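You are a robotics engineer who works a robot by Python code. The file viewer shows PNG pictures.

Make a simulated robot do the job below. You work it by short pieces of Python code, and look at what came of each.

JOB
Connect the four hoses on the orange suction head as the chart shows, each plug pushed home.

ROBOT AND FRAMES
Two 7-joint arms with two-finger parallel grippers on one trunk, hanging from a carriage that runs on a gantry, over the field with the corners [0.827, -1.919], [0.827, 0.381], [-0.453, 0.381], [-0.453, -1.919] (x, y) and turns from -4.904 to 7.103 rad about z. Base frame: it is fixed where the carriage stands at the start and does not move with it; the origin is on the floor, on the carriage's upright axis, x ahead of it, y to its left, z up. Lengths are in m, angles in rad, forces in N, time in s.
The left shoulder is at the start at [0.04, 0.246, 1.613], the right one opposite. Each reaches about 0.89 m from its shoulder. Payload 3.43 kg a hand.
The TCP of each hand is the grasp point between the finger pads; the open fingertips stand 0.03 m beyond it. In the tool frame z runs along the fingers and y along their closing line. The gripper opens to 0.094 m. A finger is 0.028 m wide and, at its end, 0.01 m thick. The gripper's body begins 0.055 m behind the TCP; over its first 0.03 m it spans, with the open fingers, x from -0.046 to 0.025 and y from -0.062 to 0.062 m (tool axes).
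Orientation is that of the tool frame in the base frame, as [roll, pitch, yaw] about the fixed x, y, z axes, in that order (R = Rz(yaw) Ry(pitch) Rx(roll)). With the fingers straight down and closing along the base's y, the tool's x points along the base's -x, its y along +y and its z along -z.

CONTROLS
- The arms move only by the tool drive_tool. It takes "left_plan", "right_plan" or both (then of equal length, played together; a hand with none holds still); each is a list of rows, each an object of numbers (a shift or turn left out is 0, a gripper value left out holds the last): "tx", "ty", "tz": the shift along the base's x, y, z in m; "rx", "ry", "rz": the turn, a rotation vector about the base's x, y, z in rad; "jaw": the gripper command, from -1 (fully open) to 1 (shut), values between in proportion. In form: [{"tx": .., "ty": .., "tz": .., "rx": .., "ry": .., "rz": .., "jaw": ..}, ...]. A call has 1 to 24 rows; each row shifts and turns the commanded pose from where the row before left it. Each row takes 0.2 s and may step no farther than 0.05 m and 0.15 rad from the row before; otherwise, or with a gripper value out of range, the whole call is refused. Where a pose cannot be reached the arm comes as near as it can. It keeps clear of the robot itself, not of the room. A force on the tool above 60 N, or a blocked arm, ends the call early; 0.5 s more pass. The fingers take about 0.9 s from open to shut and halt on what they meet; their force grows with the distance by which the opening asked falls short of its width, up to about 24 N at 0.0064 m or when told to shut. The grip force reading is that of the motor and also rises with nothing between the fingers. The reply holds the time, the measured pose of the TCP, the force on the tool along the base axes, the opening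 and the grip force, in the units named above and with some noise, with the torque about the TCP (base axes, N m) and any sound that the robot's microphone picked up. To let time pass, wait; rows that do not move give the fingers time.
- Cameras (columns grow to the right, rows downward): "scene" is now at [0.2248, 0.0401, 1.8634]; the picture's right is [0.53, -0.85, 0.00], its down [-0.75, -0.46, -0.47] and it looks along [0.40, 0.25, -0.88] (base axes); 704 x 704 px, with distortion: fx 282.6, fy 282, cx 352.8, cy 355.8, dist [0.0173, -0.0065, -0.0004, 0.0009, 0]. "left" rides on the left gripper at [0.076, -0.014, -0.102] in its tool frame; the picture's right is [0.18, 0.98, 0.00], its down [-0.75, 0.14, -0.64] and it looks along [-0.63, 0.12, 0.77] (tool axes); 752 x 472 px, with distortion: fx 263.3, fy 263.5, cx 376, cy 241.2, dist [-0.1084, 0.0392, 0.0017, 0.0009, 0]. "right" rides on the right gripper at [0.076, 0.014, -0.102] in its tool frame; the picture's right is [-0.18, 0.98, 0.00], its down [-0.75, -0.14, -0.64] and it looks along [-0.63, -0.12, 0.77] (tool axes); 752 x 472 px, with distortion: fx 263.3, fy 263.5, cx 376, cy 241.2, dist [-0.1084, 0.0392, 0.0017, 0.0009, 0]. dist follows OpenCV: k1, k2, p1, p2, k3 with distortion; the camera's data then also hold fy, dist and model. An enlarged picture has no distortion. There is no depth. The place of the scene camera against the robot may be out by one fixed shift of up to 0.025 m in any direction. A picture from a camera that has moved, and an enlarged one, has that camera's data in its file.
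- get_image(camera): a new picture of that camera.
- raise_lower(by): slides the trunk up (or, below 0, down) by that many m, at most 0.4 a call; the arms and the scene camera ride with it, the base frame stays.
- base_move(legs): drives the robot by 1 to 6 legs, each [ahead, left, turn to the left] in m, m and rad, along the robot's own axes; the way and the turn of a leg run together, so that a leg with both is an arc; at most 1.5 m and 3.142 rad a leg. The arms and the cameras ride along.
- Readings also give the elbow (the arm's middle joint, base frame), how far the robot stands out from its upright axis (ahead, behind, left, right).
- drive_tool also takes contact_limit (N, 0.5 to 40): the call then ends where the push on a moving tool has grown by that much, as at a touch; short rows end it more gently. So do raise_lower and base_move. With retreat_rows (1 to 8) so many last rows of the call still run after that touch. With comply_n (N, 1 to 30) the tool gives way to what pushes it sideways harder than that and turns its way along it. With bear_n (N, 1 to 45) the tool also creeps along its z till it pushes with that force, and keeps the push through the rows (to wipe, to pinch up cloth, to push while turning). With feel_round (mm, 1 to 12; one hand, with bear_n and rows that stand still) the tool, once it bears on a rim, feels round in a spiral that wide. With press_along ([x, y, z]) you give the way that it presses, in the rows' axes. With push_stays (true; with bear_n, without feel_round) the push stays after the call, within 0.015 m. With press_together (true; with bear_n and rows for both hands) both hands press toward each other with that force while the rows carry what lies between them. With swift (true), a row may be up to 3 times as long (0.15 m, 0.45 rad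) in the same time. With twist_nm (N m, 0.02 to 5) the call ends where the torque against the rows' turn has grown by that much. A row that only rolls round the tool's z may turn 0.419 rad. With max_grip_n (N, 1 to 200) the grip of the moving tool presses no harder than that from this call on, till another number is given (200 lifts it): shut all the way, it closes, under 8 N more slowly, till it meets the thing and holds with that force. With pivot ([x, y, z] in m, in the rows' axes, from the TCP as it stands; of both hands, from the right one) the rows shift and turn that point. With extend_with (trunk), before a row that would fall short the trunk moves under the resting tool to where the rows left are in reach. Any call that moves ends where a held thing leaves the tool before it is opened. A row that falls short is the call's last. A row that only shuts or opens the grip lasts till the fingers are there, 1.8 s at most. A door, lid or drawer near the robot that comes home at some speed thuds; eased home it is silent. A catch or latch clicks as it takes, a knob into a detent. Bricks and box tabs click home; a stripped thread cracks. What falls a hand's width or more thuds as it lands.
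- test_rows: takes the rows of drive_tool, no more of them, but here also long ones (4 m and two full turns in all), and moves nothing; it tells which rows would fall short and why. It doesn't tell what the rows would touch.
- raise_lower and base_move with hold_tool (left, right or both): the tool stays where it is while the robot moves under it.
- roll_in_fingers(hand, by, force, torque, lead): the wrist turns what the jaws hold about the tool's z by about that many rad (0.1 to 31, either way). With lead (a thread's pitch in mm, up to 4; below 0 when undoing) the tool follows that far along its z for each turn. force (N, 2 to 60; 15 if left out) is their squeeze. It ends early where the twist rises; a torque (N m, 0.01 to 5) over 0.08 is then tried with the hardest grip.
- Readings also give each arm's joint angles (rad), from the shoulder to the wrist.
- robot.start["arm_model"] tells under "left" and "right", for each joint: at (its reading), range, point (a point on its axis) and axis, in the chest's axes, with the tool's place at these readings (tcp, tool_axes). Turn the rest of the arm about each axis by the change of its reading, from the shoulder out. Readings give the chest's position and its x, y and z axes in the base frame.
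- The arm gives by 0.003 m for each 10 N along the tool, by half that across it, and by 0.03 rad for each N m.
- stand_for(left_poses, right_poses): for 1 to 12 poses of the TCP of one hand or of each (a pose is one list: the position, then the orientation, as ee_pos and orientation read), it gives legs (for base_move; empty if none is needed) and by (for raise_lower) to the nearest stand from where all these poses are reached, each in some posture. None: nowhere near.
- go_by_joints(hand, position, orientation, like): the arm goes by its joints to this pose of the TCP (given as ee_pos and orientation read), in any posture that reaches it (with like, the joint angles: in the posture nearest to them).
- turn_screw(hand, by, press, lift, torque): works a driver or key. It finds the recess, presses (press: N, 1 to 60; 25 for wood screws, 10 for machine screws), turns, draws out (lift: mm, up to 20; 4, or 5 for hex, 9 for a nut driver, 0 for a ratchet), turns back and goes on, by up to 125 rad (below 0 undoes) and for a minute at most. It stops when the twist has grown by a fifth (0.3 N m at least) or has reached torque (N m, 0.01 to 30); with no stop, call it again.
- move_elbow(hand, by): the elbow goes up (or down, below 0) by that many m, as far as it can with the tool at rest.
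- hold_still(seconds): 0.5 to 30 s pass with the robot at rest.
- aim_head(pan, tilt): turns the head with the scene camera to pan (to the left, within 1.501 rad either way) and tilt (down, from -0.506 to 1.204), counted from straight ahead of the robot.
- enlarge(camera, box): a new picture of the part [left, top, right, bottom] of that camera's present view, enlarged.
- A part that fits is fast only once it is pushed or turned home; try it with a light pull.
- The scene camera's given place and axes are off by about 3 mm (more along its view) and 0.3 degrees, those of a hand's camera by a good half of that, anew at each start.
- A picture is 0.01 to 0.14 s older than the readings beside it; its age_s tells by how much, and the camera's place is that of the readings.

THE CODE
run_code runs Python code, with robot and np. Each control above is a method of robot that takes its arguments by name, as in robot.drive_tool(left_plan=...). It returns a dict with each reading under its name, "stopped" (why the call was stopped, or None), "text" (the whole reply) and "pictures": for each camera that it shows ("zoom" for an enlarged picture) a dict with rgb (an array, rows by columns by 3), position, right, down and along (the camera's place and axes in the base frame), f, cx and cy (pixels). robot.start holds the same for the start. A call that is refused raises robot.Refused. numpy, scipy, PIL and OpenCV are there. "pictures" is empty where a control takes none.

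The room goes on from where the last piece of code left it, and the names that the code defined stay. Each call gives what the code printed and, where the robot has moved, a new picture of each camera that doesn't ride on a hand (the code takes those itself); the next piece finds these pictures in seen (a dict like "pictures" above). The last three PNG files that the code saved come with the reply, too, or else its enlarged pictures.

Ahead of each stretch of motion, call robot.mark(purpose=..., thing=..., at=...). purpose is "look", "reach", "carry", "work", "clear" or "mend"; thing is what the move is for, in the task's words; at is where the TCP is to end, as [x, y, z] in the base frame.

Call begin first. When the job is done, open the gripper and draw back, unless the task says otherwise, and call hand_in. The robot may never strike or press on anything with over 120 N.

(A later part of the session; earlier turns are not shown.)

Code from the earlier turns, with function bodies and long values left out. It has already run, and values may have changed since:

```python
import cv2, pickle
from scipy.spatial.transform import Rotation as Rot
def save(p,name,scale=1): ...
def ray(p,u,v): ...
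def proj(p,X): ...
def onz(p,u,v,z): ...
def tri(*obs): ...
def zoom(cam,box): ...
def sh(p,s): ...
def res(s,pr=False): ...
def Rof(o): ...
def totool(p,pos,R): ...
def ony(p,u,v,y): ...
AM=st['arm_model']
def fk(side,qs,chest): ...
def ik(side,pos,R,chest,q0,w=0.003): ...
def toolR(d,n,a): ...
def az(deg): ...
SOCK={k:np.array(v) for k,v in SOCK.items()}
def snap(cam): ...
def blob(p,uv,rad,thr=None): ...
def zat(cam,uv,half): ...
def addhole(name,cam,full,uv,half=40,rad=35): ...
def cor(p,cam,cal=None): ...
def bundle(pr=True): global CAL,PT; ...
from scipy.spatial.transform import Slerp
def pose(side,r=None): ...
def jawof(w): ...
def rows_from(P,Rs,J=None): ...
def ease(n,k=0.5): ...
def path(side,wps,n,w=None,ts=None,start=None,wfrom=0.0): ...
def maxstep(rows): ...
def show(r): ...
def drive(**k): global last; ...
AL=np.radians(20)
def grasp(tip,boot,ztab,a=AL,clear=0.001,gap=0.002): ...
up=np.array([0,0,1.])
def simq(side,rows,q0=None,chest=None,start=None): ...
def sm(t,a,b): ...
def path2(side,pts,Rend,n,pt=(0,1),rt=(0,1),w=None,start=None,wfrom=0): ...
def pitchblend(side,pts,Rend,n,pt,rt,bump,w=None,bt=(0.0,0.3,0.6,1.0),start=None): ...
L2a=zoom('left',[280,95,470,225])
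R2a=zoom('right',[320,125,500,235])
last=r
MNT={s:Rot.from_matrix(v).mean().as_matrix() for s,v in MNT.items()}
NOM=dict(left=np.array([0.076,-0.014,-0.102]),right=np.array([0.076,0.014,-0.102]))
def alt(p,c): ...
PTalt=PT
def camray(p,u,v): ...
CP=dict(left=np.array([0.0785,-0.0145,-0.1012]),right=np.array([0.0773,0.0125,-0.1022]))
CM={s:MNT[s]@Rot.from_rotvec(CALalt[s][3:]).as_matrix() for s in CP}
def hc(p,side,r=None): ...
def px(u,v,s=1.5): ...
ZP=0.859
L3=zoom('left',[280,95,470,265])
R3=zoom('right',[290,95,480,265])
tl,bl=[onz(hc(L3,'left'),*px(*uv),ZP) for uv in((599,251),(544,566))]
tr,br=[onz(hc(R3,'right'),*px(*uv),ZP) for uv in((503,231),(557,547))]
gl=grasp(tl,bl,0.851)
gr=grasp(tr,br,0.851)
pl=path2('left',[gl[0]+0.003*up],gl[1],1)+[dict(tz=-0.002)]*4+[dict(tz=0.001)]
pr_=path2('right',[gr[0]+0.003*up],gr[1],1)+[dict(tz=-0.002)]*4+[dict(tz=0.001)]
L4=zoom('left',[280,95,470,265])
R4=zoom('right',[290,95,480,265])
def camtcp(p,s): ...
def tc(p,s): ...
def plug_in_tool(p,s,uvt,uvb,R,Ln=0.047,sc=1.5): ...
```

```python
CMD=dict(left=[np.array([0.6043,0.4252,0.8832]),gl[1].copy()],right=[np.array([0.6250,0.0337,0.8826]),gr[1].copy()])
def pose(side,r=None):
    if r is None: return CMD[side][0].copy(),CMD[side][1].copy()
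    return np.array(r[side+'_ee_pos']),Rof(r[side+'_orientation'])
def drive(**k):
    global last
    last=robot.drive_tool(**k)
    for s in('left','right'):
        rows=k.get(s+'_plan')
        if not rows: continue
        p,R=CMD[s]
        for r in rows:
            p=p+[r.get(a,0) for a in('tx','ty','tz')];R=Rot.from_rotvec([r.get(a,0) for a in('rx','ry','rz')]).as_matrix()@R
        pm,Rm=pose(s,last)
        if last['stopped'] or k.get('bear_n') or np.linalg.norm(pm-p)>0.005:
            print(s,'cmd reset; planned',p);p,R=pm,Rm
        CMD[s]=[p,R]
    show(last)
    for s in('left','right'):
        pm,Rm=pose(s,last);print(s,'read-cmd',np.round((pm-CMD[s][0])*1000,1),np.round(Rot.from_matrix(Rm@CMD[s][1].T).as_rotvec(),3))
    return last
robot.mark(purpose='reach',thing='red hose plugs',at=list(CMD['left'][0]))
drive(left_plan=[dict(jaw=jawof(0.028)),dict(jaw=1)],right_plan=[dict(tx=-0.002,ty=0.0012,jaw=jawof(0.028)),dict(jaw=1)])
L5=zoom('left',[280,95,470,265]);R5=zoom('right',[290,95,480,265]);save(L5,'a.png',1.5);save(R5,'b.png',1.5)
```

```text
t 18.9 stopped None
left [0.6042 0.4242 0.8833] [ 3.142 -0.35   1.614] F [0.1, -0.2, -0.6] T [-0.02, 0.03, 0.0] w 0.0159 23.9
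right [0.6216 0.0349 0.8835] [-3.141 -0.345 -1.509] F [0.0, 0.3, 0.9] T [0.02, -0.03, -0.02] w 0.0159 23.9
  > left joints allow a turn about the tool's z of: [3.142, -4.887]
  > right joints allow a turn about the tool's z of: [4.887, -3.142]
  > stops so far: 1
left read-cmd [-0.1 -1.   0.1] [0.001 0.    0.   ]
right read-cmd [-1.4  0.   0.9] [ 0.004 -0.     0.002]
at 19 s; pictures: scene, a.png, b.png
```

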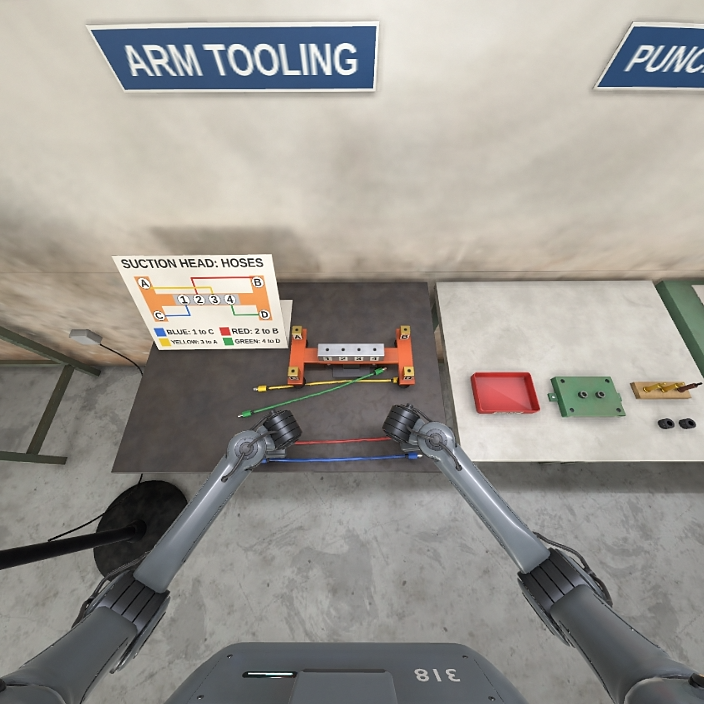

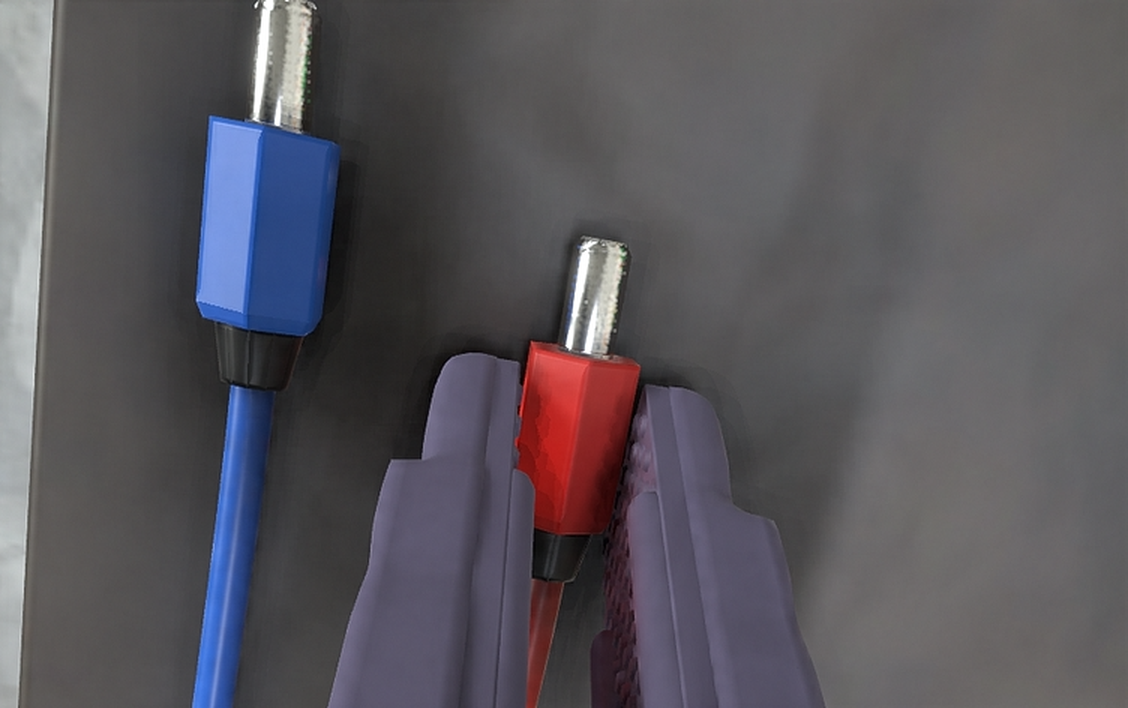

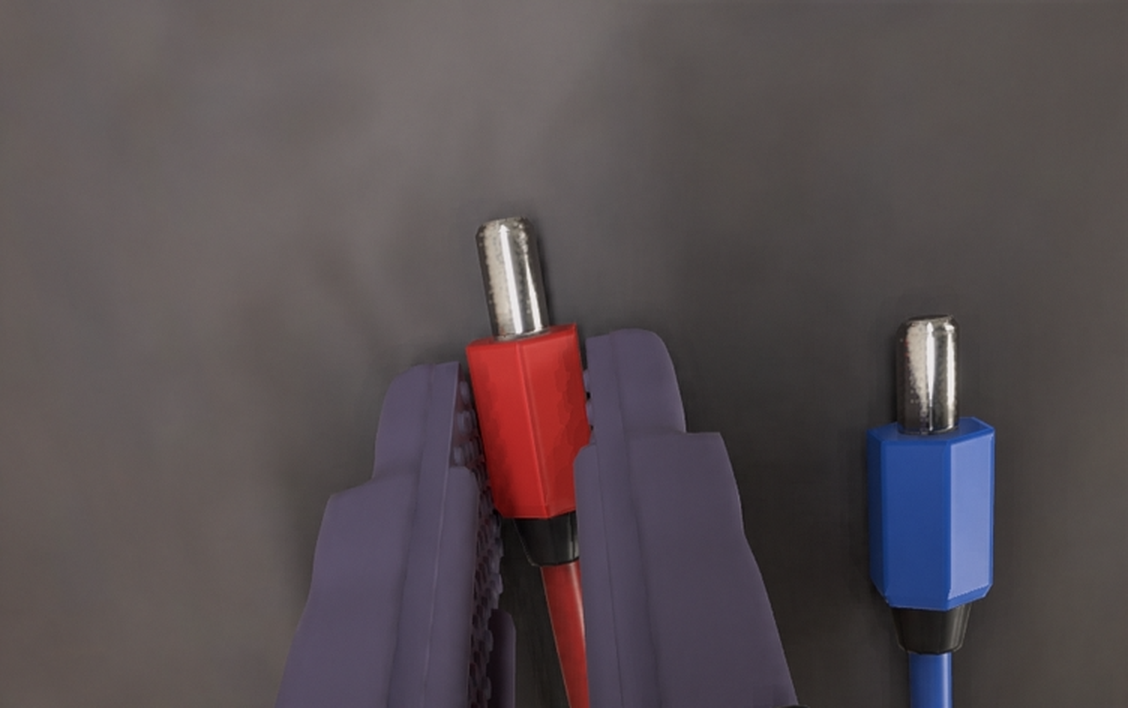

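```python
SK={k:(PT[k]+PTalt[k])/2 for k in SOCK};print(SK)
def boxpts(lo,hi,st=0.01):
    g=[np.linspace(a,b,max(2,int(np.ceil((b-a)/st))+1)) for a,b in zip(lo,hi)]
    return np.array(np.meshgrid(*g)).reshape(3,-1).T
def handpts(s,w=0.016):
    sg=-1 if s=='left' else 1
    P={'finger':np.vstack([boxpts([-0.014,w/2,0.01],[0.014,w/2+0.01,0.03],0.005),boxpts([-0.014,-w/2-0.01,0.01],[0.014,-w/2,0.03],0.005),boxpts([-0.014,w/2,-0.055],[0.014,w/2+0.02,0.01]),boxpts([-0.014,-w/2-0.02,-0.055],[0.014,-w/2,0.01])]),
       'body':np.vstack([boxpts([-0.046,-0.062,-0.085],[0.025,0.062,-0.055]),boxpts([-0.046,-0.05,-0.24],[0.046,0.05,-0.085],0.02)]),
       'cam':boxpts([0.055,sg*0.016-0.026,-0.135],[0.11,sg*0.016+0.026,-0.085])}
    return P
BOX={'table':([0.52,-0.07,0.8],[1.17,0.86,0.851]),'mid':([0.82,0.03,0.92],[0.872,0.39,0.937]),'manif':([0.826,0.118,0.92],[0.866,0.304,0.965]),
 'armL':([0.758,0.35,0.87],[0.935,0.392,0.937]),'armR':([0.758,0.031,0.87],[0.935,0.072,0.937]),'chart':([0.9,0.418,0.85],[1.1,0.85,1.2])}
for k in 'ABCD': BOX[k]=(SK[k]-[0.013,0.013,0.03],SK[k]+[0.013,0.013,0])
def addplug(k): BOX['plug'+k]=(SK[k]-[0.009,0.009,0],SK[k]+[0.009,0.009,0.06])
def clear(side,rows,w=0.016,start=None,skip=0):
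    p,R=start or pose(side);H=handpts(side,w);best={};tr=[]
    for i,r in enumerate(rows):
        p=p+[r.get(a,0) for a in('tx','ty','tz')];R=Rot.from_rotvec([r.get(a,0) for a in('rx','ry','rz')]).as_matrix()@R
        tr.append(np.vstack(list(H.values()))@R.T+p)
        if i<skip: continue
        for n,Pn in H.items():
            W=Pn@R.T+p
            for b,(lo,hi) in BOX.items():
                d=np.linalg.norm(np.maximum(0,np.maximum(np.array(lo)-W,W-np.array(hi))),axis=1).min()
                if d<best.get((n,b),(9,0))[0]: best[(n,b)]=(round(float(d),4),i+1)
    print(side,sorted([(v,k) for k,v in best.items() if v[0]<0.03]))
    return tr
from scipy.spatial import cKDTree
def both(pl,pr,wl=0.016,wr=0.016,skip=0):
    a=clear('left',pl,wl,skip=skip);b=clear('right',pr,wr,skip=skip)
    print('hand-hand',np.round([cKDTree(x).query(y)[0].min() for x,y in zip(a,b)],3))
    print(maxstep([{**dict.fromkeys(('tx','ty','tz','rx','ry','rz'),0),**r} for r in pl+pr]))
    print(robot.test_rows(left_plan=pl,right_plan=pr)['text'])
TIP=dict(left=np.array([0.0293,0,0.036]),right=np.array([0.0295,0,0.0355]))
DT=np.array([np.cos(AL),0,np.sin(AL)])
def arch(kl,phl,kr,phr,hov=0.02,n=24,zc=1.03,Lh=0.372,tm=(0.2,0.92),tz=0.5):
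    t=np.linspace(0,1,n+1);out={}
    s0={s:pose(s) for s in CMD}
    Rf=dict(left=toolR([0,0,-1],az(phl),AL),right=toolR([0,0,-1],az(phr),AL))
    hv=dict(left=hov,right=hov) if np.isscalar(hov) else dict(left=hov[0],right=hov[1])
    bf=dict(left=SK[kl]+up*(hv['left']+0.047),right=SK[kr]+up*(hv['right']+0.047))
    BT={s:TIP[s]-0.047*DT for s in CMD}
    b0={s:s0[s][0]+s0[s][1]@BT[s] for s in CMD}
    u=sm(t,0.04,0.9)
    Rs={s:Slerp([0,1],Rot.from_matrix([s0[s][1],Rf[s]]))(u).as_matrix() for s in CMD}
    v0=b0['left']-b0['right'];v1=bf['left']-bf['right']
    c0,c1=np.linalg.norm(v0[:2]),np.linalg.norm(v1[:2]);a0,a1=np.arctan2(v0[1],v0[0]),np.arctan2(v1[1],v1[0])
    c=c0+(c1-c0)*(0.35*u+0.65*u**2);an=a0+(a1-a0)*u
    m0=(b0['left']+b0['right'])/2;m1=(bf['left']+bf['right'])/2
    m=m0+(m1-m0)*sm(t,*tm)[:,None]
    ztop=max(zc+0.047,m1[2])
    m[:,2]=m0[2]+(ztop-m0[2])*sm(t,0,tz)+(m1[2]-ztop)*sm(t,0.75,1)
    v=np.stack([c*np.cos(an),c*np.sin(an),v0[2]+(v1[2]-v0[2])*u],1)
    for s,sg in(('left',1),('right',-1)):
        B=m+sg*v/2;P=np.array([b-R@BT[s] for b,R in zip(B,Rs[s])]);out[s]=rows_from(P,Rs[s])
    print('d left',[np.round(R@DT,2).tolist() for R in Rs['left'][::4]]);print('d right',[np.round(R@DT,2).tolist() for R in Rs['right'][::4]]);print('chord',np.round(c[::4],3))
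    return out['left'],out['right']
pl,pr_=arch('p2',167,'B',-127,zc=1.01)
both(pl,pr_,skip=1)
print(np.round(simq('left',pl)[::3],2));print(np.round(simq('right',pr_)[::3],2))
```

```text
{'A': array([0.9111, 0.371 , 0.9653]), 'B': array([0.9107, 0.051 , 0.9652]), 'C': array([0.7809, 0.3712, 0.9653]), 'D': array([0.7805, 0.0513, 0.9652]), 'p1': array([0.8459, 0.2787, 0.9653]), 'p2': array([0.8458, 0.2336, 0.9652]), 'p3': array([0.8458, 0.1888, 0.9652]), 'p4': array([0.8455, 0.1438, 0.9652])}
d left [[-0.04, 1.0, -0.0], [-0.14, 0.98, -0.14], [-0.27, 0.86, -0.43], [-0.3, 0.62, -0.73], [-0.2, 0.31, -0.93], [-0.05, 0.06, -1.0], [-0.0, 0.0, -1.0]]
d right [[0.06, -1.0, -0.0], [0.01, -0.99, -0.16], [-0.07, -0.89, -0.45], [-0.11, -0.66, -0.75], [-0.08, -0.34, -0.94], [-0.02, -0.07, -1.0], [-0.0, -0.0, -1.0]]
chord [0.376 0.369 0.346 0.307 0.256 0.208 0.194]
left [((0.0223, 2), ('finger', 'table'))]
right [((0.022, 2), ('finger', 'table'))]
hand-hand [0.14  0.156 0.174 0.194 0.217 0.242 0.264 0.262 0.259 0.254 0.249 0.243
 0.235 0.227 0.217 0.207 0.197 0.187 0.177 0.167 0.158 0.153 0.153 0.153]
(np.float64(0.023855428649710807), np.float64(0.11777474291972853))
right hand would fall short: row 14, 15, 16, 17, 18, 19, 20, 21, 22 (row 14: the arm would meet the robot's body; short by 0.02 m and 0.105 rad; another posture of the arm reaches the last pose; with extend_with the robot looks for a place from which the rows are in reach)
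[[-0.08  0.32 -0.47  1.72 -0.46 -1.69 -0.57  0.    0.  ]
 [-0.23  0.27 -0.31  1.95 -0.43 -1.68 -0.61  0.    0.  ]
 [-0.34  0.12 -0.14  2.16 -0.38 -1.62 -0.67  0.    0.  ]
 [-0.36 -0.07 -0.06  2.25 -0.32 -1.5  -0.69  0.    0.  ]
 [-0.35 -0.14 -0.09  2.21 -0.21 -1.24 -0.6   0.    0.  ]
 [-0.32 -0.22 -0.15  2.04 -0.07 -0.88 -0.55  0.    0.  ]
 [-0.25 -0.33 -0.15  1.83 -0.02 -0.56 -0.48  0.    0.  ]
 [-0.16 -0.38 -0.13  1.62 -0.   -0.31 -0.42  0.    0.  ]]
[[ 0.02  0.29 -0.58  1.65 -0.46 -1.69 -0.59  0.    0.  ]
 [-0.12  0.19 -0.34  1.85 -0.48 -1.71 -0.73  0.    0.  ]
 [-0.17 -0.09 -0.02  1.99 -0.47 -1.73 -1.02  0.    0.  ]
 [-0.02 -0.4   0.28  2.01 -0.28 -1.77 -1.41  0.    0.  ]
 [ 0.19 -0.4   0.28  1.85  0.76 -1.79 -2.24  0.    0.  ]
 [ 0.53 -0.4   0.57  1.48  1.47 -1.85 -2.98  0.    0.  ]
 [ 0.89 -0.4   1.2   1.16  1.2  -1.69 -3.    0.02  0.06]
 [ 1.06 -0.4   1.65  1.08  0.97 -1.5  -3.    0.    0.  ]]
at 19 s; pictures: scene
```

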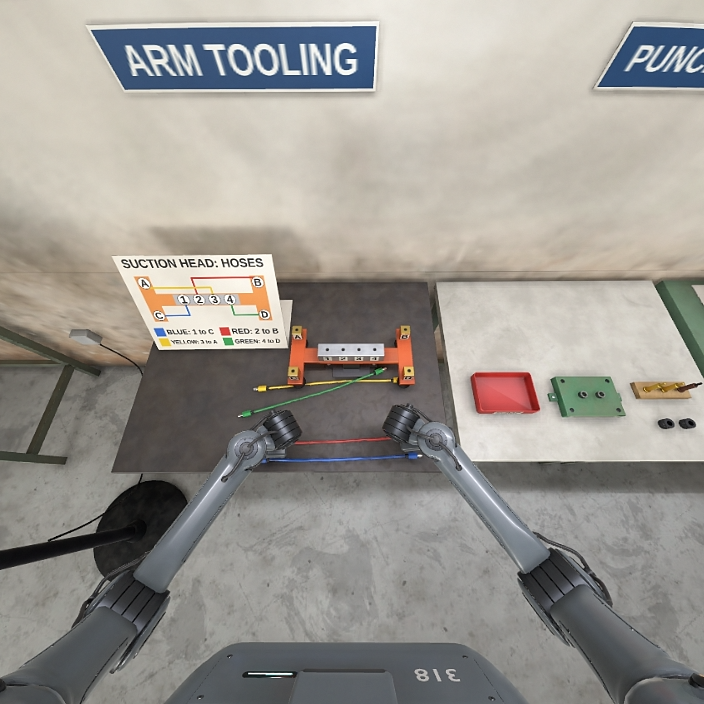

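```python
def decomp(R0,Rf):
    # R = Rz(yaw) * bend(about horizontal) * roll(about plug axis) * R0
    d0=R0@DT;d1=Rf@DT
    return d0,d1
def arch(kl,phl,kr,phr,hov=0.02,n=24,zc=1.01,tm=(0.2,0.92),tz=0.55,troll=(0.04,0.6),tb=(0.15,0.9),extra=0.0,off=None):
    t=np.linspace(0,1,n+1);out={}
    s0={s:pose(s) for s in CMD}
    Rf=dict(left=toolR([0,0,-1],az(phl),AL),right=toolR([0,0,-1],az(phr),AL))
    hv=dict(left=hov,right=hov) if np.isscalar(hov) else dict(left=hov[0],right=hov[1])
    bf=dict(left=SK[kl]+up*(hv['left']+0.047),right=SK[kr]+up*(hv['right']+0.047))
    if off: bf={s:bf[s]+off.get(s,0) for s in bf}
    BT={s:TIP[s]-0.047*DT for s in CMD}
    b0={s:s0[s][0]+s0[s][1]@BT[s] for s in CMD}
    u=sm(t,*tb);ur=sm(t,*troll)
    v0=b0['left']-b0['right'];v1=bf['left']-bf['right']
    c0,c1=np.linalg.norm(v0[:2]),np.linalg.norm(v1[:2]);a0,a1=np.arctan2(v0[1],v0[0]),np.arctan2(v1[1],v1[0])
    c=c0+(c1-c0)*(0.35*u+0.65*u**2)-0.006*np.sin(np.pi*np.clip(t*2,0,1));an=a0+(a1-a0)*u
    Rs={}
    for s,sg in(('left',1),('right',-1)):
        d0=s0[s][1]@DT;ax=np.cross(d0,-up);th=np.arctan2(np.linalg.norm(ax),d0@-up);ax/=np.linalg.norm(ax)
        yaw=(a1+(0 if sg>0 else np.pi)-np.arctan2(d0[1],d0[0])+np.pi)%(2*np.pi)-np.pi
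        G=lambda x:Rot.from_rotvec(up*yaw*x).as_matrix()@Rot.from_rotvec(ax*th*x).as_matrix()
        roll=Rot.from_matrix(G(1).T@Rf[s]@s0[s][1].T).as_rotvec()@d0
        print(s,'roll',np.degrees(roll),'yaw',np.degrees(yaw))
        Rs[s]=[G(x)@Rot.from_rotvec(d0*(roll*y+np.sign(roll)*extra*(y-x))).as_matrix()@s0[s][1] for x,y in zip(u,ur)]
    m0=(b0['left']+b0['right'])/2;m1=(bf['left']+bf['right'])/2
    m=m0+(m1-m0)*sm(t,*tm)[:,None]
    ztop=max(zc+0.047,m1[2])
    m[:,2]=m0[2]+(ztop-m0[2])*sm(t,0,tz)+(m1[2]-ztop)*sm(t,0.75,1)
    v=np.stack([c*np.cos(an),c*np.sin(an),v0[2]+(v1[2]-v0[2])*u],1)
    for s,sg in(('left',1),('right',-1)):
        B=m+sg*v/2;P=np.array([b-R@BT[s] for b,R in zip(B,Rs[s])]);out[s]=rows_from(P,Rs[s])
    return out['left'],out['right']
pl,pr_=arch('p2',167,'B',-127)
both(pl,pr_,skip=1)
print(np.round(simq('left',pl)[1::2],2));print(np.round(simq('right',pr_)[1::2],2))
```

```text
left roll -57.42898409807953 yaw 17.096259761827827
right roll 56.57101590192042 yaw 16.112991120710458
left [((0.0195, 2), ('finger', 'table'))]
right [((0.0189, 2), ('finger', 'table'))]
hand-hand [0.138 0.136 0.135 0.143 0.165 0.189 0.215 0.239 0.257 0.25  0.241 0.229
 0.216 0.202 0.193 0.186 0.179 0.173 0.167 0.162 0.157 0.153 0.153 0.153]
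(np.float64(0.023167944604643203), np.float64(0.14219341616163345))
every row is in reach
[[-0.09  0.35 -0.51  1.78 -0.45 -1.69 -0.53  0.    0.  ]
 [-0.1   0.47 -0.58  1.93 -0.43 -1.67 -0.41  0.    0.  ]
 [-0.11  0.61 -0.64  2.09 -0.38 -1.55 -0.26  0.    0.  ]
 [ 0.05  0.81 -0.87  2.19 -0.23 -1.41  0.01  0.    0.  ]
 [ 0.61  0.95 -1.6   2.24  0.27 -1.31  0.19  0.    0.  ]
 [ 1.    0.79 -2.14  2.19  0.96 -1.28  0.12  0.    0.  ]
 [ 0.99  0.64 -2.16  2.07  1.22 -1.23  0.16  0.    0.  ]
 [ 0.92  0.64 -2.    1.96  0.99 -1.11  0.48  0.    0.  ]
 [ 0.87  0.58 -1.9   1.84  0.88 -0.99  0.7   0.    0.  ]
 [ 0.83  0.5  -1.84  1.69  0.84 -0.88  0.86  0.    0.  ]
 [ 0.81  0.43 -1.81  1.55  0.82 -0.8   0.96  0.    0.  ]
 [ 0.8   0.42 -1.81  1.53  0.82 -0.79  0.97  0.    0.  ]]
[[ 0.01  0.32 -0.61  1.71 -0.46 -1.69 -0.55  0.    0.  ]
 [ 0.    0.42 -0.68  1.86 -0.44 -1.67 -0.45  0.    0.  ]
 [-0.03  0.54 -0.66  2.02 -0.41 -1.52 -0.39  0.    0.  ]
 [-0.09  0.62 -0.56  2.11 -0.38 -1.3  -0.35  0.    0.  ]
 [-0.14  0.62 -0.39  2.13 -0.44 -1.04 -0.26  0.    0.  ]
 [-0.14  0.59 -0.27  2.07 -0.5  -0.8  -0.13  0.    0.  ]
 [-0.07  0.53 -0.21  1.95 -0.56 -0.59 -0.01  0.    0.  ]
 [ 0.05  0.49 -0.18  1.75 -0.71 -0.39  0.13  0.    0.  ]
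 [ 0.19  0.45 -0.17  1.53 -0.82 -0.21  0.2   0.    0.  ]
 [ 0.31  0.4  -0.18  1.3  -0.89 -0.06  0.21  0.    0.  ]
 [ 0.41  0.38 -0.2   1.09 -0.93  0.05  0.18  0.    0.  ]
 [ 0.42  0.37 -0.21  1.06 -0.93  0.07  0.16  0.    0.  ]]
at 19 s; pictures: scene
```

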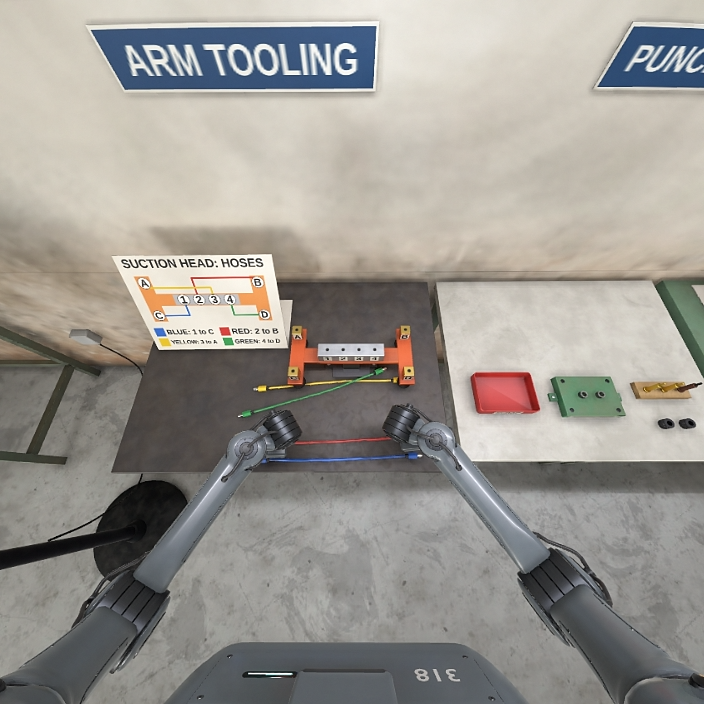

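```python
import io,contextlib
def quiet(f,*a,**k):
    with contextlib.redirect_stdout(io.StringIO()): return f(*a,**k)
def ikfast(side,pos,R,chest,q):
    lo,hi=np.array(AM[side]['range']).T;q=q.copy()
    for it in range(6):
        p,Rx,pts,axs=fk(side,q,chest)
        e=np.r_[pos-p,0.3*Rot.from_matrix(R@Rx.T).as_rotvec()]
        if np.linalg.norm(e)<2e-4: break
        J=np.vstack([np.cross(axs,p-pts).T,0.3*axs.T])
        q=np.clip(q+J.T@np.linalg.solve(J@J.T+1e-5*np.eye(6),e),lo,hi)
    return q,np.linalg.norm(e)
def simf(side,rows,q0=None,start=None):
    p,R=start or pose(side);q=np.array(last[side+'_joint angles']) if q0 is None else q0;chest=np.array(last['chest position']);out=[q];err=0
    for r in rows:
        p=p+[r.get(a,0) for a in('tx','ty','tz')];R=Rot.from_rotvec([r.get(a,0) for a in('rx','ry','rz')]).as_matrix()@R
        q,e=ikfast(side,p,R,chest,q);out.append(q);err=max(err,e)
    return np.array(out),err
def cost(side,rows):
    Q,e=simf(side,rows);return np.sum(np.diff(Q,axis=0)**2)+100*max(0,e-0.002)+10*max(0,maxstep(rows)[1]-0.148)*100
def bestarch(*a,**k):
    res={'left':[],'right':[]}
    for tr_ in[(0.04,0.55),(0.04,0.65),(0.04,0.75),(0.04,0.9),(0.1,0.7),(0.1,0.8),(0.1,0.9),(0.15,0.9),(0.2,0.9),(0.25,0.95)]:
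        pl,pr=quiet(arch,*a,troll=tr_,**k)
        res['left'].append((cost('left',pl),tr_,pl));res['right'].append((cost('right',pr),tr_,pr))
    for s in res: print(s,[(round(c,2),t) for c,t,_ in res[s]])
    return [min(res[s],key=lambda x:x[0])[2] for s in('left','right')]
pl,pr_=bestarch('p2',167,'B',-127)
both(pl,pr_,skip=1)
print(np.round(simf('left',pl)[0][::3],2));print(np.round(simf('right',pr_)[0][::3],2))
```

```text
left [(np.float64(1.75), (0.04, 0.55)), (np.float64(1.09), (0.04, 0.65)), (np.float64(0.45), (0.04, 0.75)), (np.float64(0.49), (0.04, 0.9)), (np.float64(0.62), (0.1, 0.7)), (np.float64(0.35), (0.1, 0.8)), (np.float64(0.59), (0.1, 0.9)), (np.float64(2.04), (0.15, 0.9)), (np.float64(7.13), (0.2, 0.9)), (np.float64(21.77), (0.25, 0.95))]
right [(np.float64(0.57), (0.04, 0.55)), (np.float64(0.58), (0.04, 0.65)), (np.float64(45.53), (0.04, 0.75)), (np.float64(23.1), (0.04, 0.9)), (np.float64(46.47), (0.1, 0.7)), (np.float64(28.34), (0.1, 0.8)), (np.float64(20.44), (0.1, 0.9)), (np.float64(18.6), (0.15, 0.9)), (np.float64(17.27), (0.2, 0.9)), (np.float64(13.93), (0.25, 0.95))]
left [((0.0203, 2), ('finger', 'table'))]
right [((0.0188, 2), ('finger', 'table'))]
hand-hand [0.138 0.137 0.136 0.143 0.166 0.194 0.223 0.253 0.264 0.259 0.252 0.242
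 0.23  0.219 0.208 0.197 0.187 0.177 0.168 0.162 0.157 0.153 0.153 0.153]
(np.float64(0.023090887415933216), np.float64(0.1403435085717667))
every row is in reach
[[-0.07  0.33 -0.5   1.69 -0.46 -1.66 -0.56]
 [-0.1   0.31 -0.45  1.81 -0.47 -1.75 -0.59]
 [-0.22  0.3  -0.33  2.03 -0.45 -1.69 -0.61]
 [-0.31  0.18 -0.18  2.19 -0.41 -1.51 -0.66]
 [-0.34  0.11 -0.15  2.23 -0.3  -1.24 -0.57]
 [-0.3   0.1  -0.32  2.11  0.06 -0.89 -0.5 ]
 [-0.23 -0.07 -0.36  1.9   0.2  -0.58 -0.41]
 [-0.14 -0.18 -0.33  1.67  0.17 -0.36 -0.25]
 [-0.11 -0.19 -0.32  1.59  0.15 -0.3  -0.22]]
[[ 0.03  0.29 -0.61  1.62 -0.46 -1.66 -0.57]
 [ 0.01  0.38 -0.67  1.79 -0.44 -1.68 -0.49]
 [ 0.03  0.61 -0.77  2.03 -0.39 -1.49 -0.29]
 [ 0.12  0.87 -0.88  2.14 -0.15 -1.12 -0.14]
 [ 0.1   0.92 -0.75  2.09 -0.12 -0.75  0.06]
 [ 0.19  0.85 -0.65  1.87 -0.33 -0.39  0.34]
 [ 0.33  0.73 -0.62  1.58 -0.49 -0.05  0.48]
 [ 0.47  0.61 -0.64  1.26 -0.59  0.21  0.5 ]
 [ 0.51  0.57 -0.66  1.15 -0.6   0.28  0.48]]
at 19 s; pictures: scene
```

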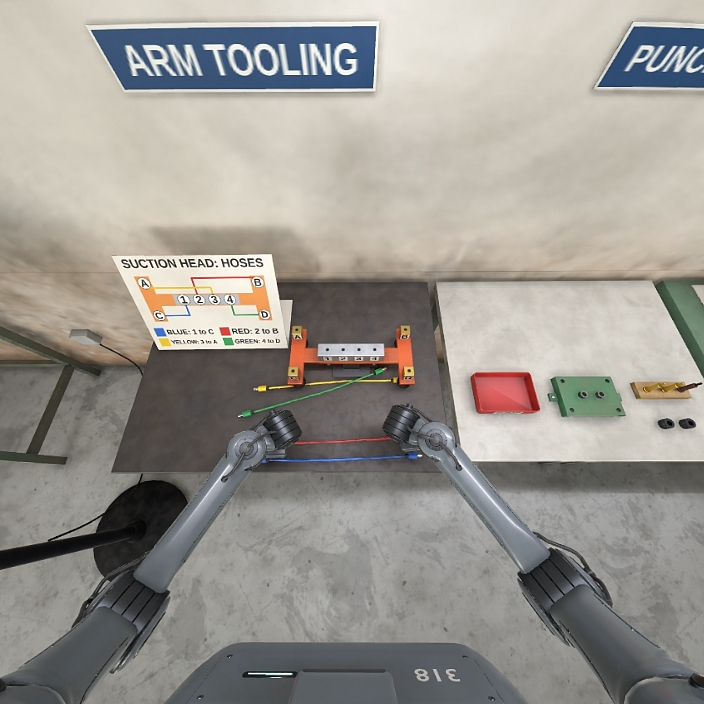

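```python
pr_=quiet(arch,'p2',167,'B',-127,troll=(0.04,0.58))[1]
both(pl,pr_,skip=1);print(np.round(simf('right',pr_)[0][::4],2))
robot.mark(purpose='carry',thing='red hose to port 2 and socket B',at=list(SK['p2']+[-0.02,0,0.06]))
drive(left_plan=pl,right_plan=pr_)
print(last['left_joint angles'],last['right_joint angles'])
L6=snap('left');R6=snap('right');save(L6,'a.png',1.5);save(R6,'b.png',1.5)
S6=zoom('scene',[290,270,450,430]);save(S6,'c.png')
```

```text
left [((0.0203, 2), ('finger', 'table'))]
right [((0.0188, 2), ('finger', 'table'))]
hand-hand [0.138 0.137 0.136 0.143 0.166 0.194 0.223 0.254 0.266 0.261 0.254 0.244
 0.232 0.219 0.208 0.197 0.187 0.177 0.168 0.162 0.157 0.153 0.153 0.153]
(np.float64(0.0231302295621775), np.float64(0.1403435085717667))
every row is in reach
[[ 0.03  0.29 -0.61  1.62 -0.46 -1.66 -0.57]
 [ 0.01  0.43 -0.69  1.86 -0.43 -1.66 -0.44]
 [-0.03  0.69 -0.66  2.12 -0.34 -1.27 -0.28]
 [-0.09  0.71 -0.41  2.08 -0.36 -0.78 -0.07]
 [ 0.09  0.6  -0.31  1.76 -0.61 -0.34  0.22]
 [ 0.33  0.49 -0.31  1.32 -0.8   0.01  0.3 ]
 [ 0.44  0.44 -0.35  1.09 -0.83  0.15  0.26]]
t 24.1 stopped None
left [0.8218 0.2387 1.0258] [3.132 1.222 2.907] F [-0.3, -0.3, -0.7] T [0.0, 0.01, 0.0] w 0.0159 23.9
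right [0.8957 0.0318 1.0259] [-3.138  1.224 -2.214] F [1.3, 0.4, -0.4] T [-0.02, 0.04, 0.01] w 0.0159 23.7
  > left joints allow a turn about the tool's z of: [4.887, 0.0]
  > right joints allow a turn about the tool's z of: [4.014, -4.712]
  > stops so far: 1
left read-cmd [-0.8 -0.2  0.7] [ 0.003 -0.001  0.001]
right read-cmd [-1.  -0.6  0.8] [ 0.001 -0.002 -0.001]
[-0.094, -0.157, -0.354, 1.59, 0.182, -0.305, -0.188] [0.443, 0.45, -0.377, 1.094, -0.815, 0.164, 0.269]
at 24 s; pictures: scene, a.png, b.png, c.png
```

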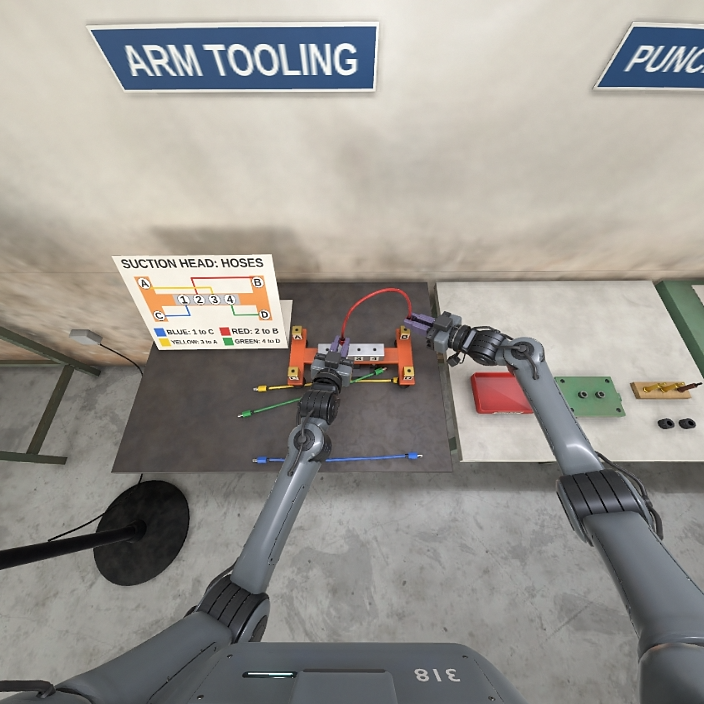

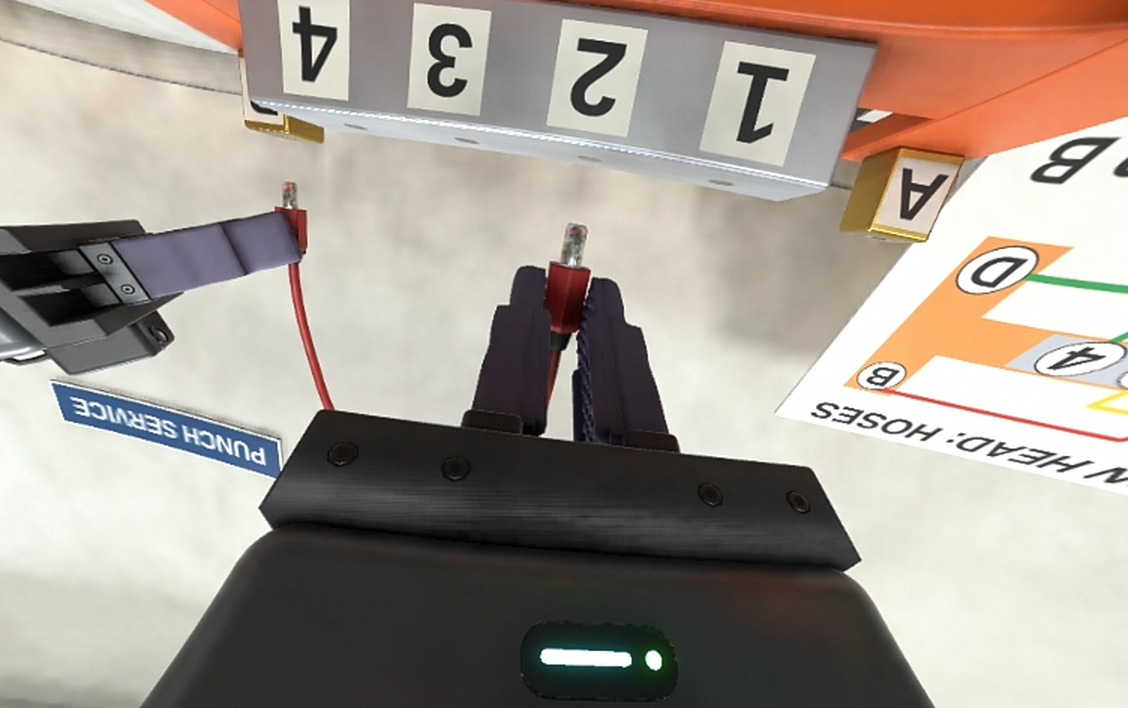

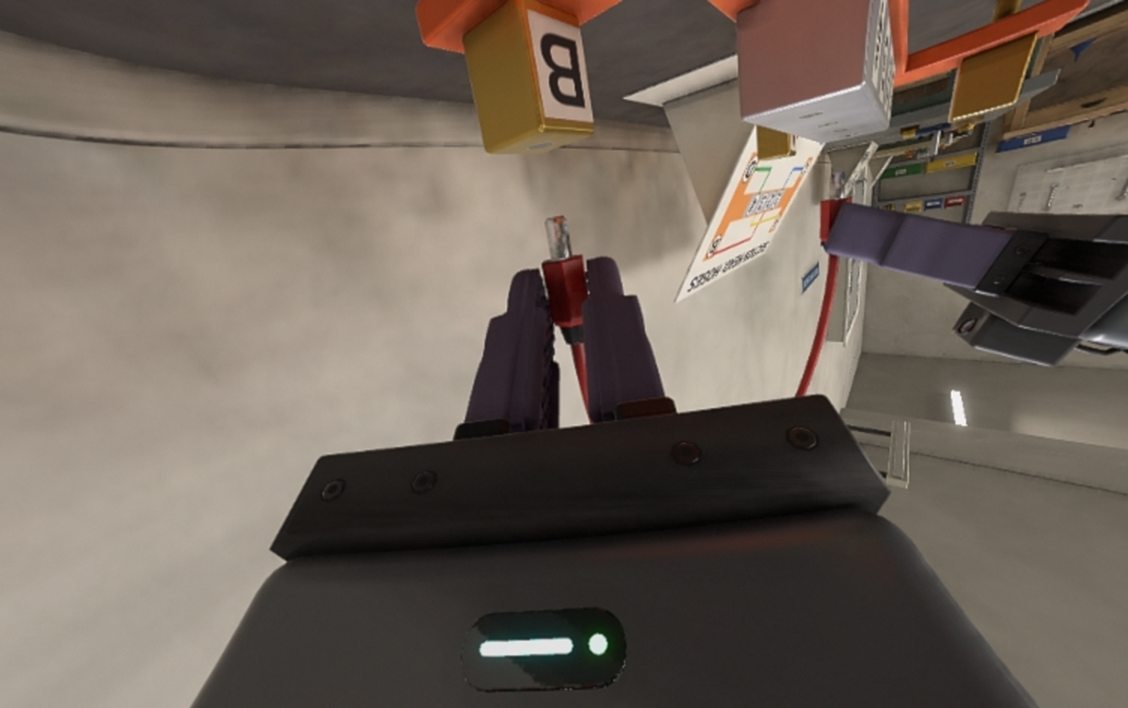

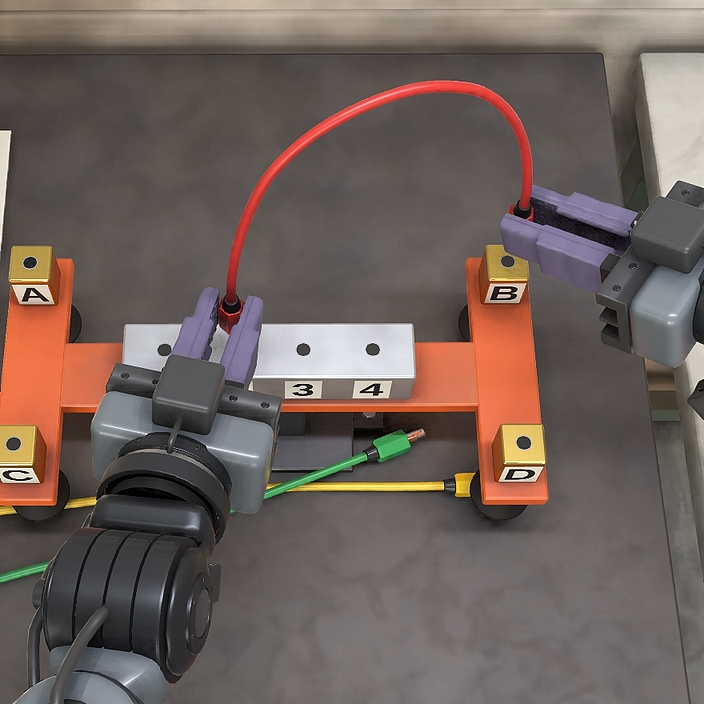

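```python
def upright(cam,X,zlo=-0.015,zhi=0.065,wid=0.03,ppm=8000):
    full=hc(snap(cam),cam);c=X+up*(zlo+zhi)/2
    a=c-full['position'];a[2]=0;D=np.linalg.norm(a);a/=D;rt=np.cross(a,up)
    cs=np.array([X+rt*i*wid+up*j for i in(-1,1) for j in(zlo,zhi)]);uv=proj(full,cs)
    lo=np.clip(uv.min(0)-2,0,[752,472]);hi=np.clip(uv.max(0)+2,0,[752,472])
    z=hc(zoom(cam,[lo[0],lo[1],hi[0],hi[1]]),cam)
    xs=np.arange(-wid,wid,1/ppm);zs=np.arange(zhi,zlo,-1/ppm)
    W=X+xs[None,:,None]*rt+zs[:,None,None]*up
    m=proj(z,W.reshape(-1,3)).reshape(len(zs),len(xs),2).astype(np.float32)
    im=cv2.remap(z['rgb'],m[...,0],m[...,1],cv2.INTER_CUBIC)
    im=(255*(im/255.)**0.75).astype(np.uint8)
    return dict(im=im,X=X,rt=rt,a=a,wid=wid,zhi=zhi,ppm=ppm,o=full['position'],cam=cam)
def grid(U):
    im=U['im'].copy();h,w=im.shape[:2]
    for k in range(-25,26,5):
        x=int(round(w/2+k*U['ppm']/1000));cv2.line(im,(x,0),(x,10 if k%10 else 18),(0,255,255),1);cv2.line(im,(x,h-1),(x,h-10 if k%10 else h-18),(0,255,255),1)
    for y in range(0,h,16): cv2.line(im,(w//2,y),(w//2,y+3),(0,255,0),1)
    for k in range(-10,61,10):
        y=int(round((U['zhi']-k/1000)*U['ppm']));cv2.line(im,(0,y),(12,y),(0,255,255),1);cv2.putText(im,str(k),(14,y+4),0,0.4,(0,255,255))
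    cv2.putText(im,'%s az %d'%(U['cam'],np.degrees(np.arctan2(U['a'][1],U['a'][0]))),(w-130,35),0,0.5,(255,255,0))
    return im
def views(k,name,**kw):
    Us=[upright(c,SK[k],**kw) for c in('left','right')];save(np.hstack([grid(U) for U in Us]),name);return Us
U2=views('p2','a.png');UB=views('B','b.png')
```

```text
at 24 s; pictures: a.png, b.png
```

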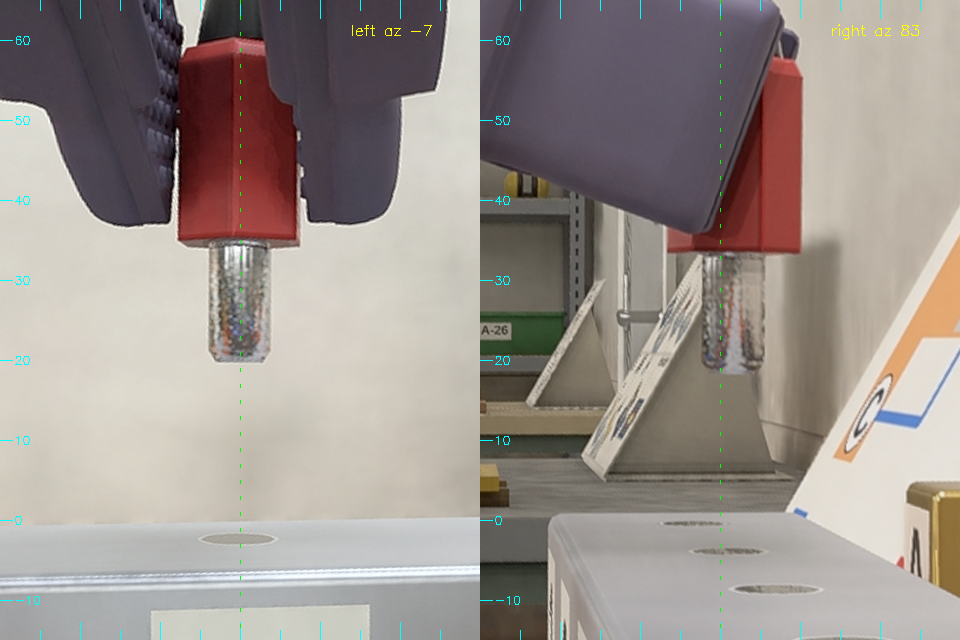

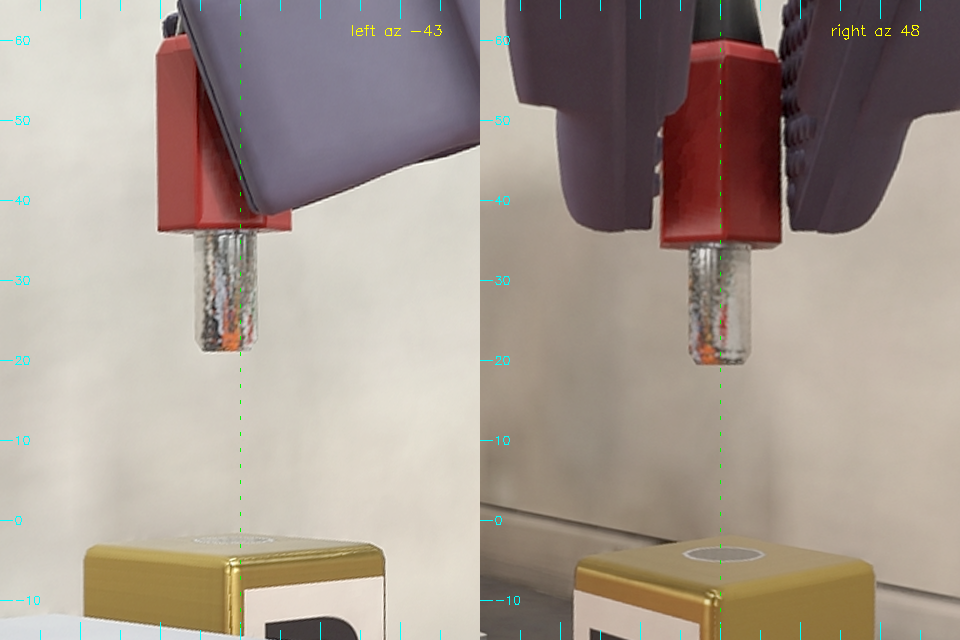

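```python
def corr(Us,dpx):
    A=np.array([U['rt'][:2] for U in Us]);b=np.array(dpx)/Us[0]['ppm'];return np.r_[np.linalg.solve(A,b),0]
def lin(v,n,**k): 
    e=np.diff(sm(np.linspace(0,1,n+1),0,1));return [dict(tx=float(v[0]*a),ty=float(v[1]*a),tz=float(v[2]*a),**k) for a in e]
cl=corr(U2,[-2,-4.5]);cr=corr(UB,[8,3.5]);print(cl,cr)
robot.mark(purpose='carry',thing='red plugs into port 2 and socket B',at=list(CMD['left'][0]+cl-0.036*up))
drive(left_plan=lin(cl-0.0195*up,4),right_plan=lin(cr-0.021*up,4))
U2=views('p2','a.png',zlo=-0.02,zhi=0.04);UB=views('B','b.png',zlo=-0.02,zhi=0.04)
```

```text
[-0.0005  0.0003  0.    ] [-0.0004 -0.001   0.    ]
t 25.3 stopped None
left [0.821  0.2401 1.0052] [3.132 1.222 2.906] F [-0.2, -0.2, -0.1] T [-0.02, -0.03, 0.02] w 0.0159 24.1
right [0.8955 0.0306 1.0055] [-3.14   1.225 -2.215] F [-0.9, 0.2, -0.3] T [-0.02, -0.01, -0.03] w 0.0159 24.2
  > left joints allow a turn about the tool's z of: [4.712, 0.0]
  > right joints allow a turn about the tool's z of: [4.189, -4.712]
  > stops so far: 1
left read-cmd [-1.1  0.9 -0.4] [ 0.003 -0.001  0.   ]
right read-cmd [-0.8 -0.8  1.4] [ 0.002 -0.002  0.   ]
at 25 s; pictures: scene, a.png, b.png
```

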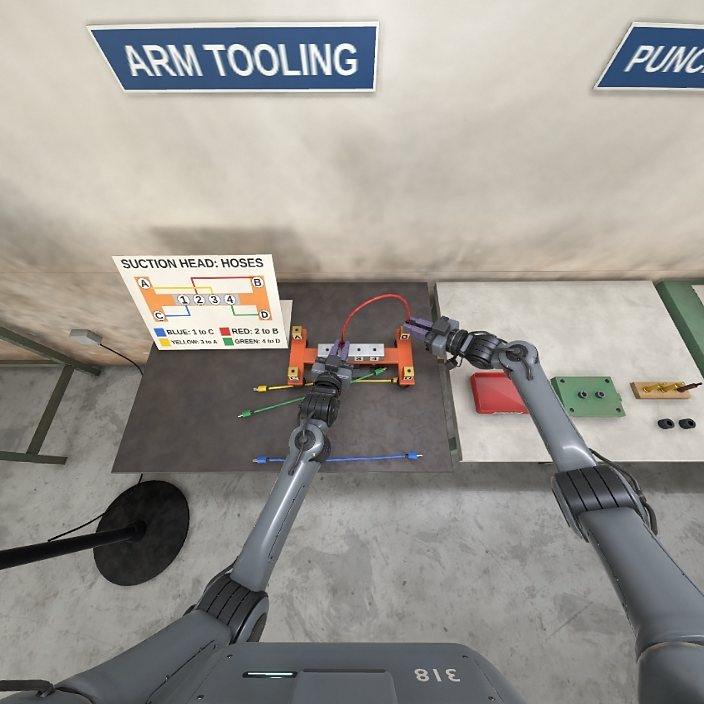

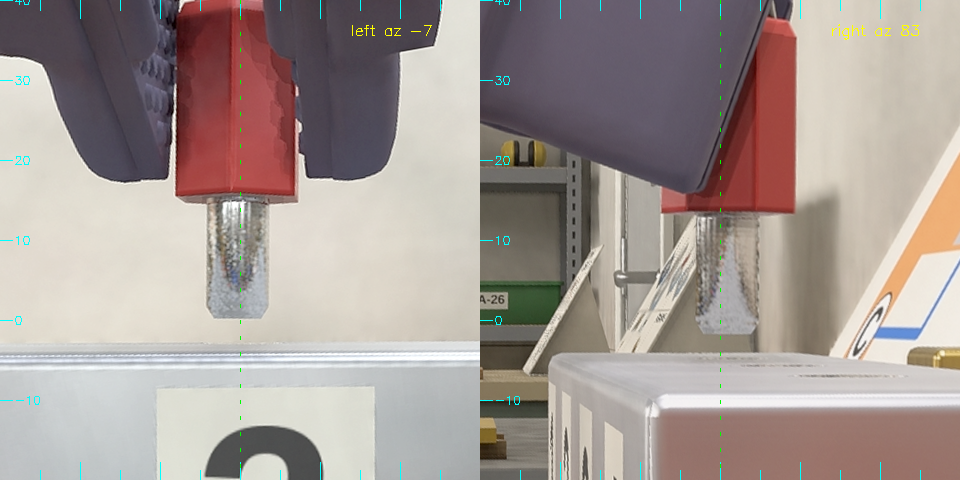

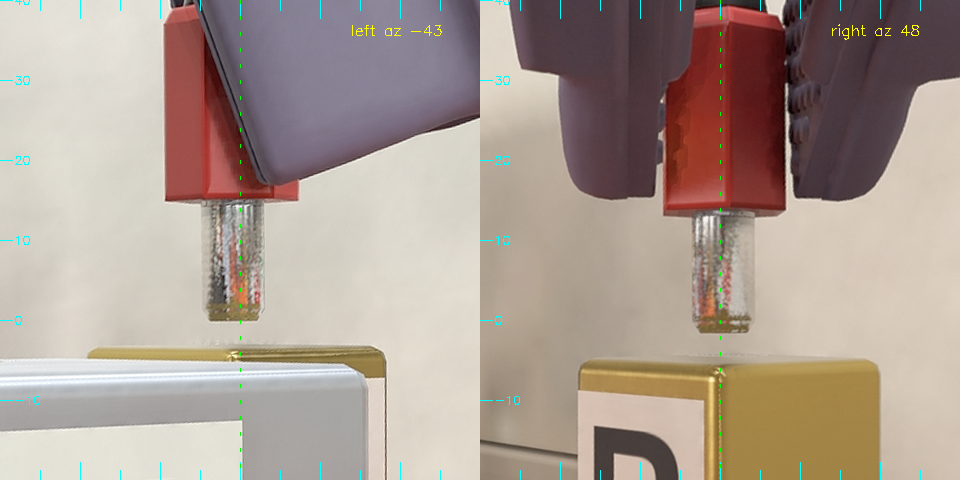

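```python
cl=corr(U2,[5.5,2.5]);cr=corr(UB,[3.5,4]);print(cl,cr)
robot.mark(purpose='work',thing='red plug into port 2',at=list(CMD['left'][0]+cl-0.018*up))
z0=CMD['left'][0][2]
drive(left_plan=[dict(tx=cl[0],ty=cl[1],tz=-0.001)]+[dict(tz=-0.003)]*6,contact_limit=8)
print('sunk',z0-last['left_ee_pos'][2])
U2=views('p2','a.png',zlo=-0.02,zhi=0.04)
```

```text
[ 0.0002 -0.0007  0.    ] [ 0.0001 -0.0007  0.    ]
left cmd reset; planned [0.8223 0.2385 0.9866]
t 27.2 stopped stopped in row 7 (left hand): the force on the tool changed by as much as was asked; the commanded pose now lies on the row's line, as far along as the tool got
left [0.8228 0.2375 0.9916] [3.126 1.219 2.903] F [0.8, 1.0, -1.6] T [0.06, -0.03, 0.04] w 0.0159 23.6
right [0.8957 0.0308 1.0059] [-3.14   1.225 -2.215] F [-0.2, 0.1, -0.5] T [0.03, 0.07, -0.02] w 0.0159 23.5
  > left joints allow a turn about the tool's z of: [4.712, 0.0]
  > stops so far: 1
  > stopped in row 7 (left hand): the force on the tool changed by as much as was asked; the commanded pose now lies on the row's line, as far along as the tool got
left read-cmd [0. 0. 0.] [0. 0. 0.]
right read-cmd [-0.6 -0.6  1.8] [ 0.002 -0.002  0.   ]
sunk 0.013994379932965817
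at 27 s; pictures: scene, a.png
```

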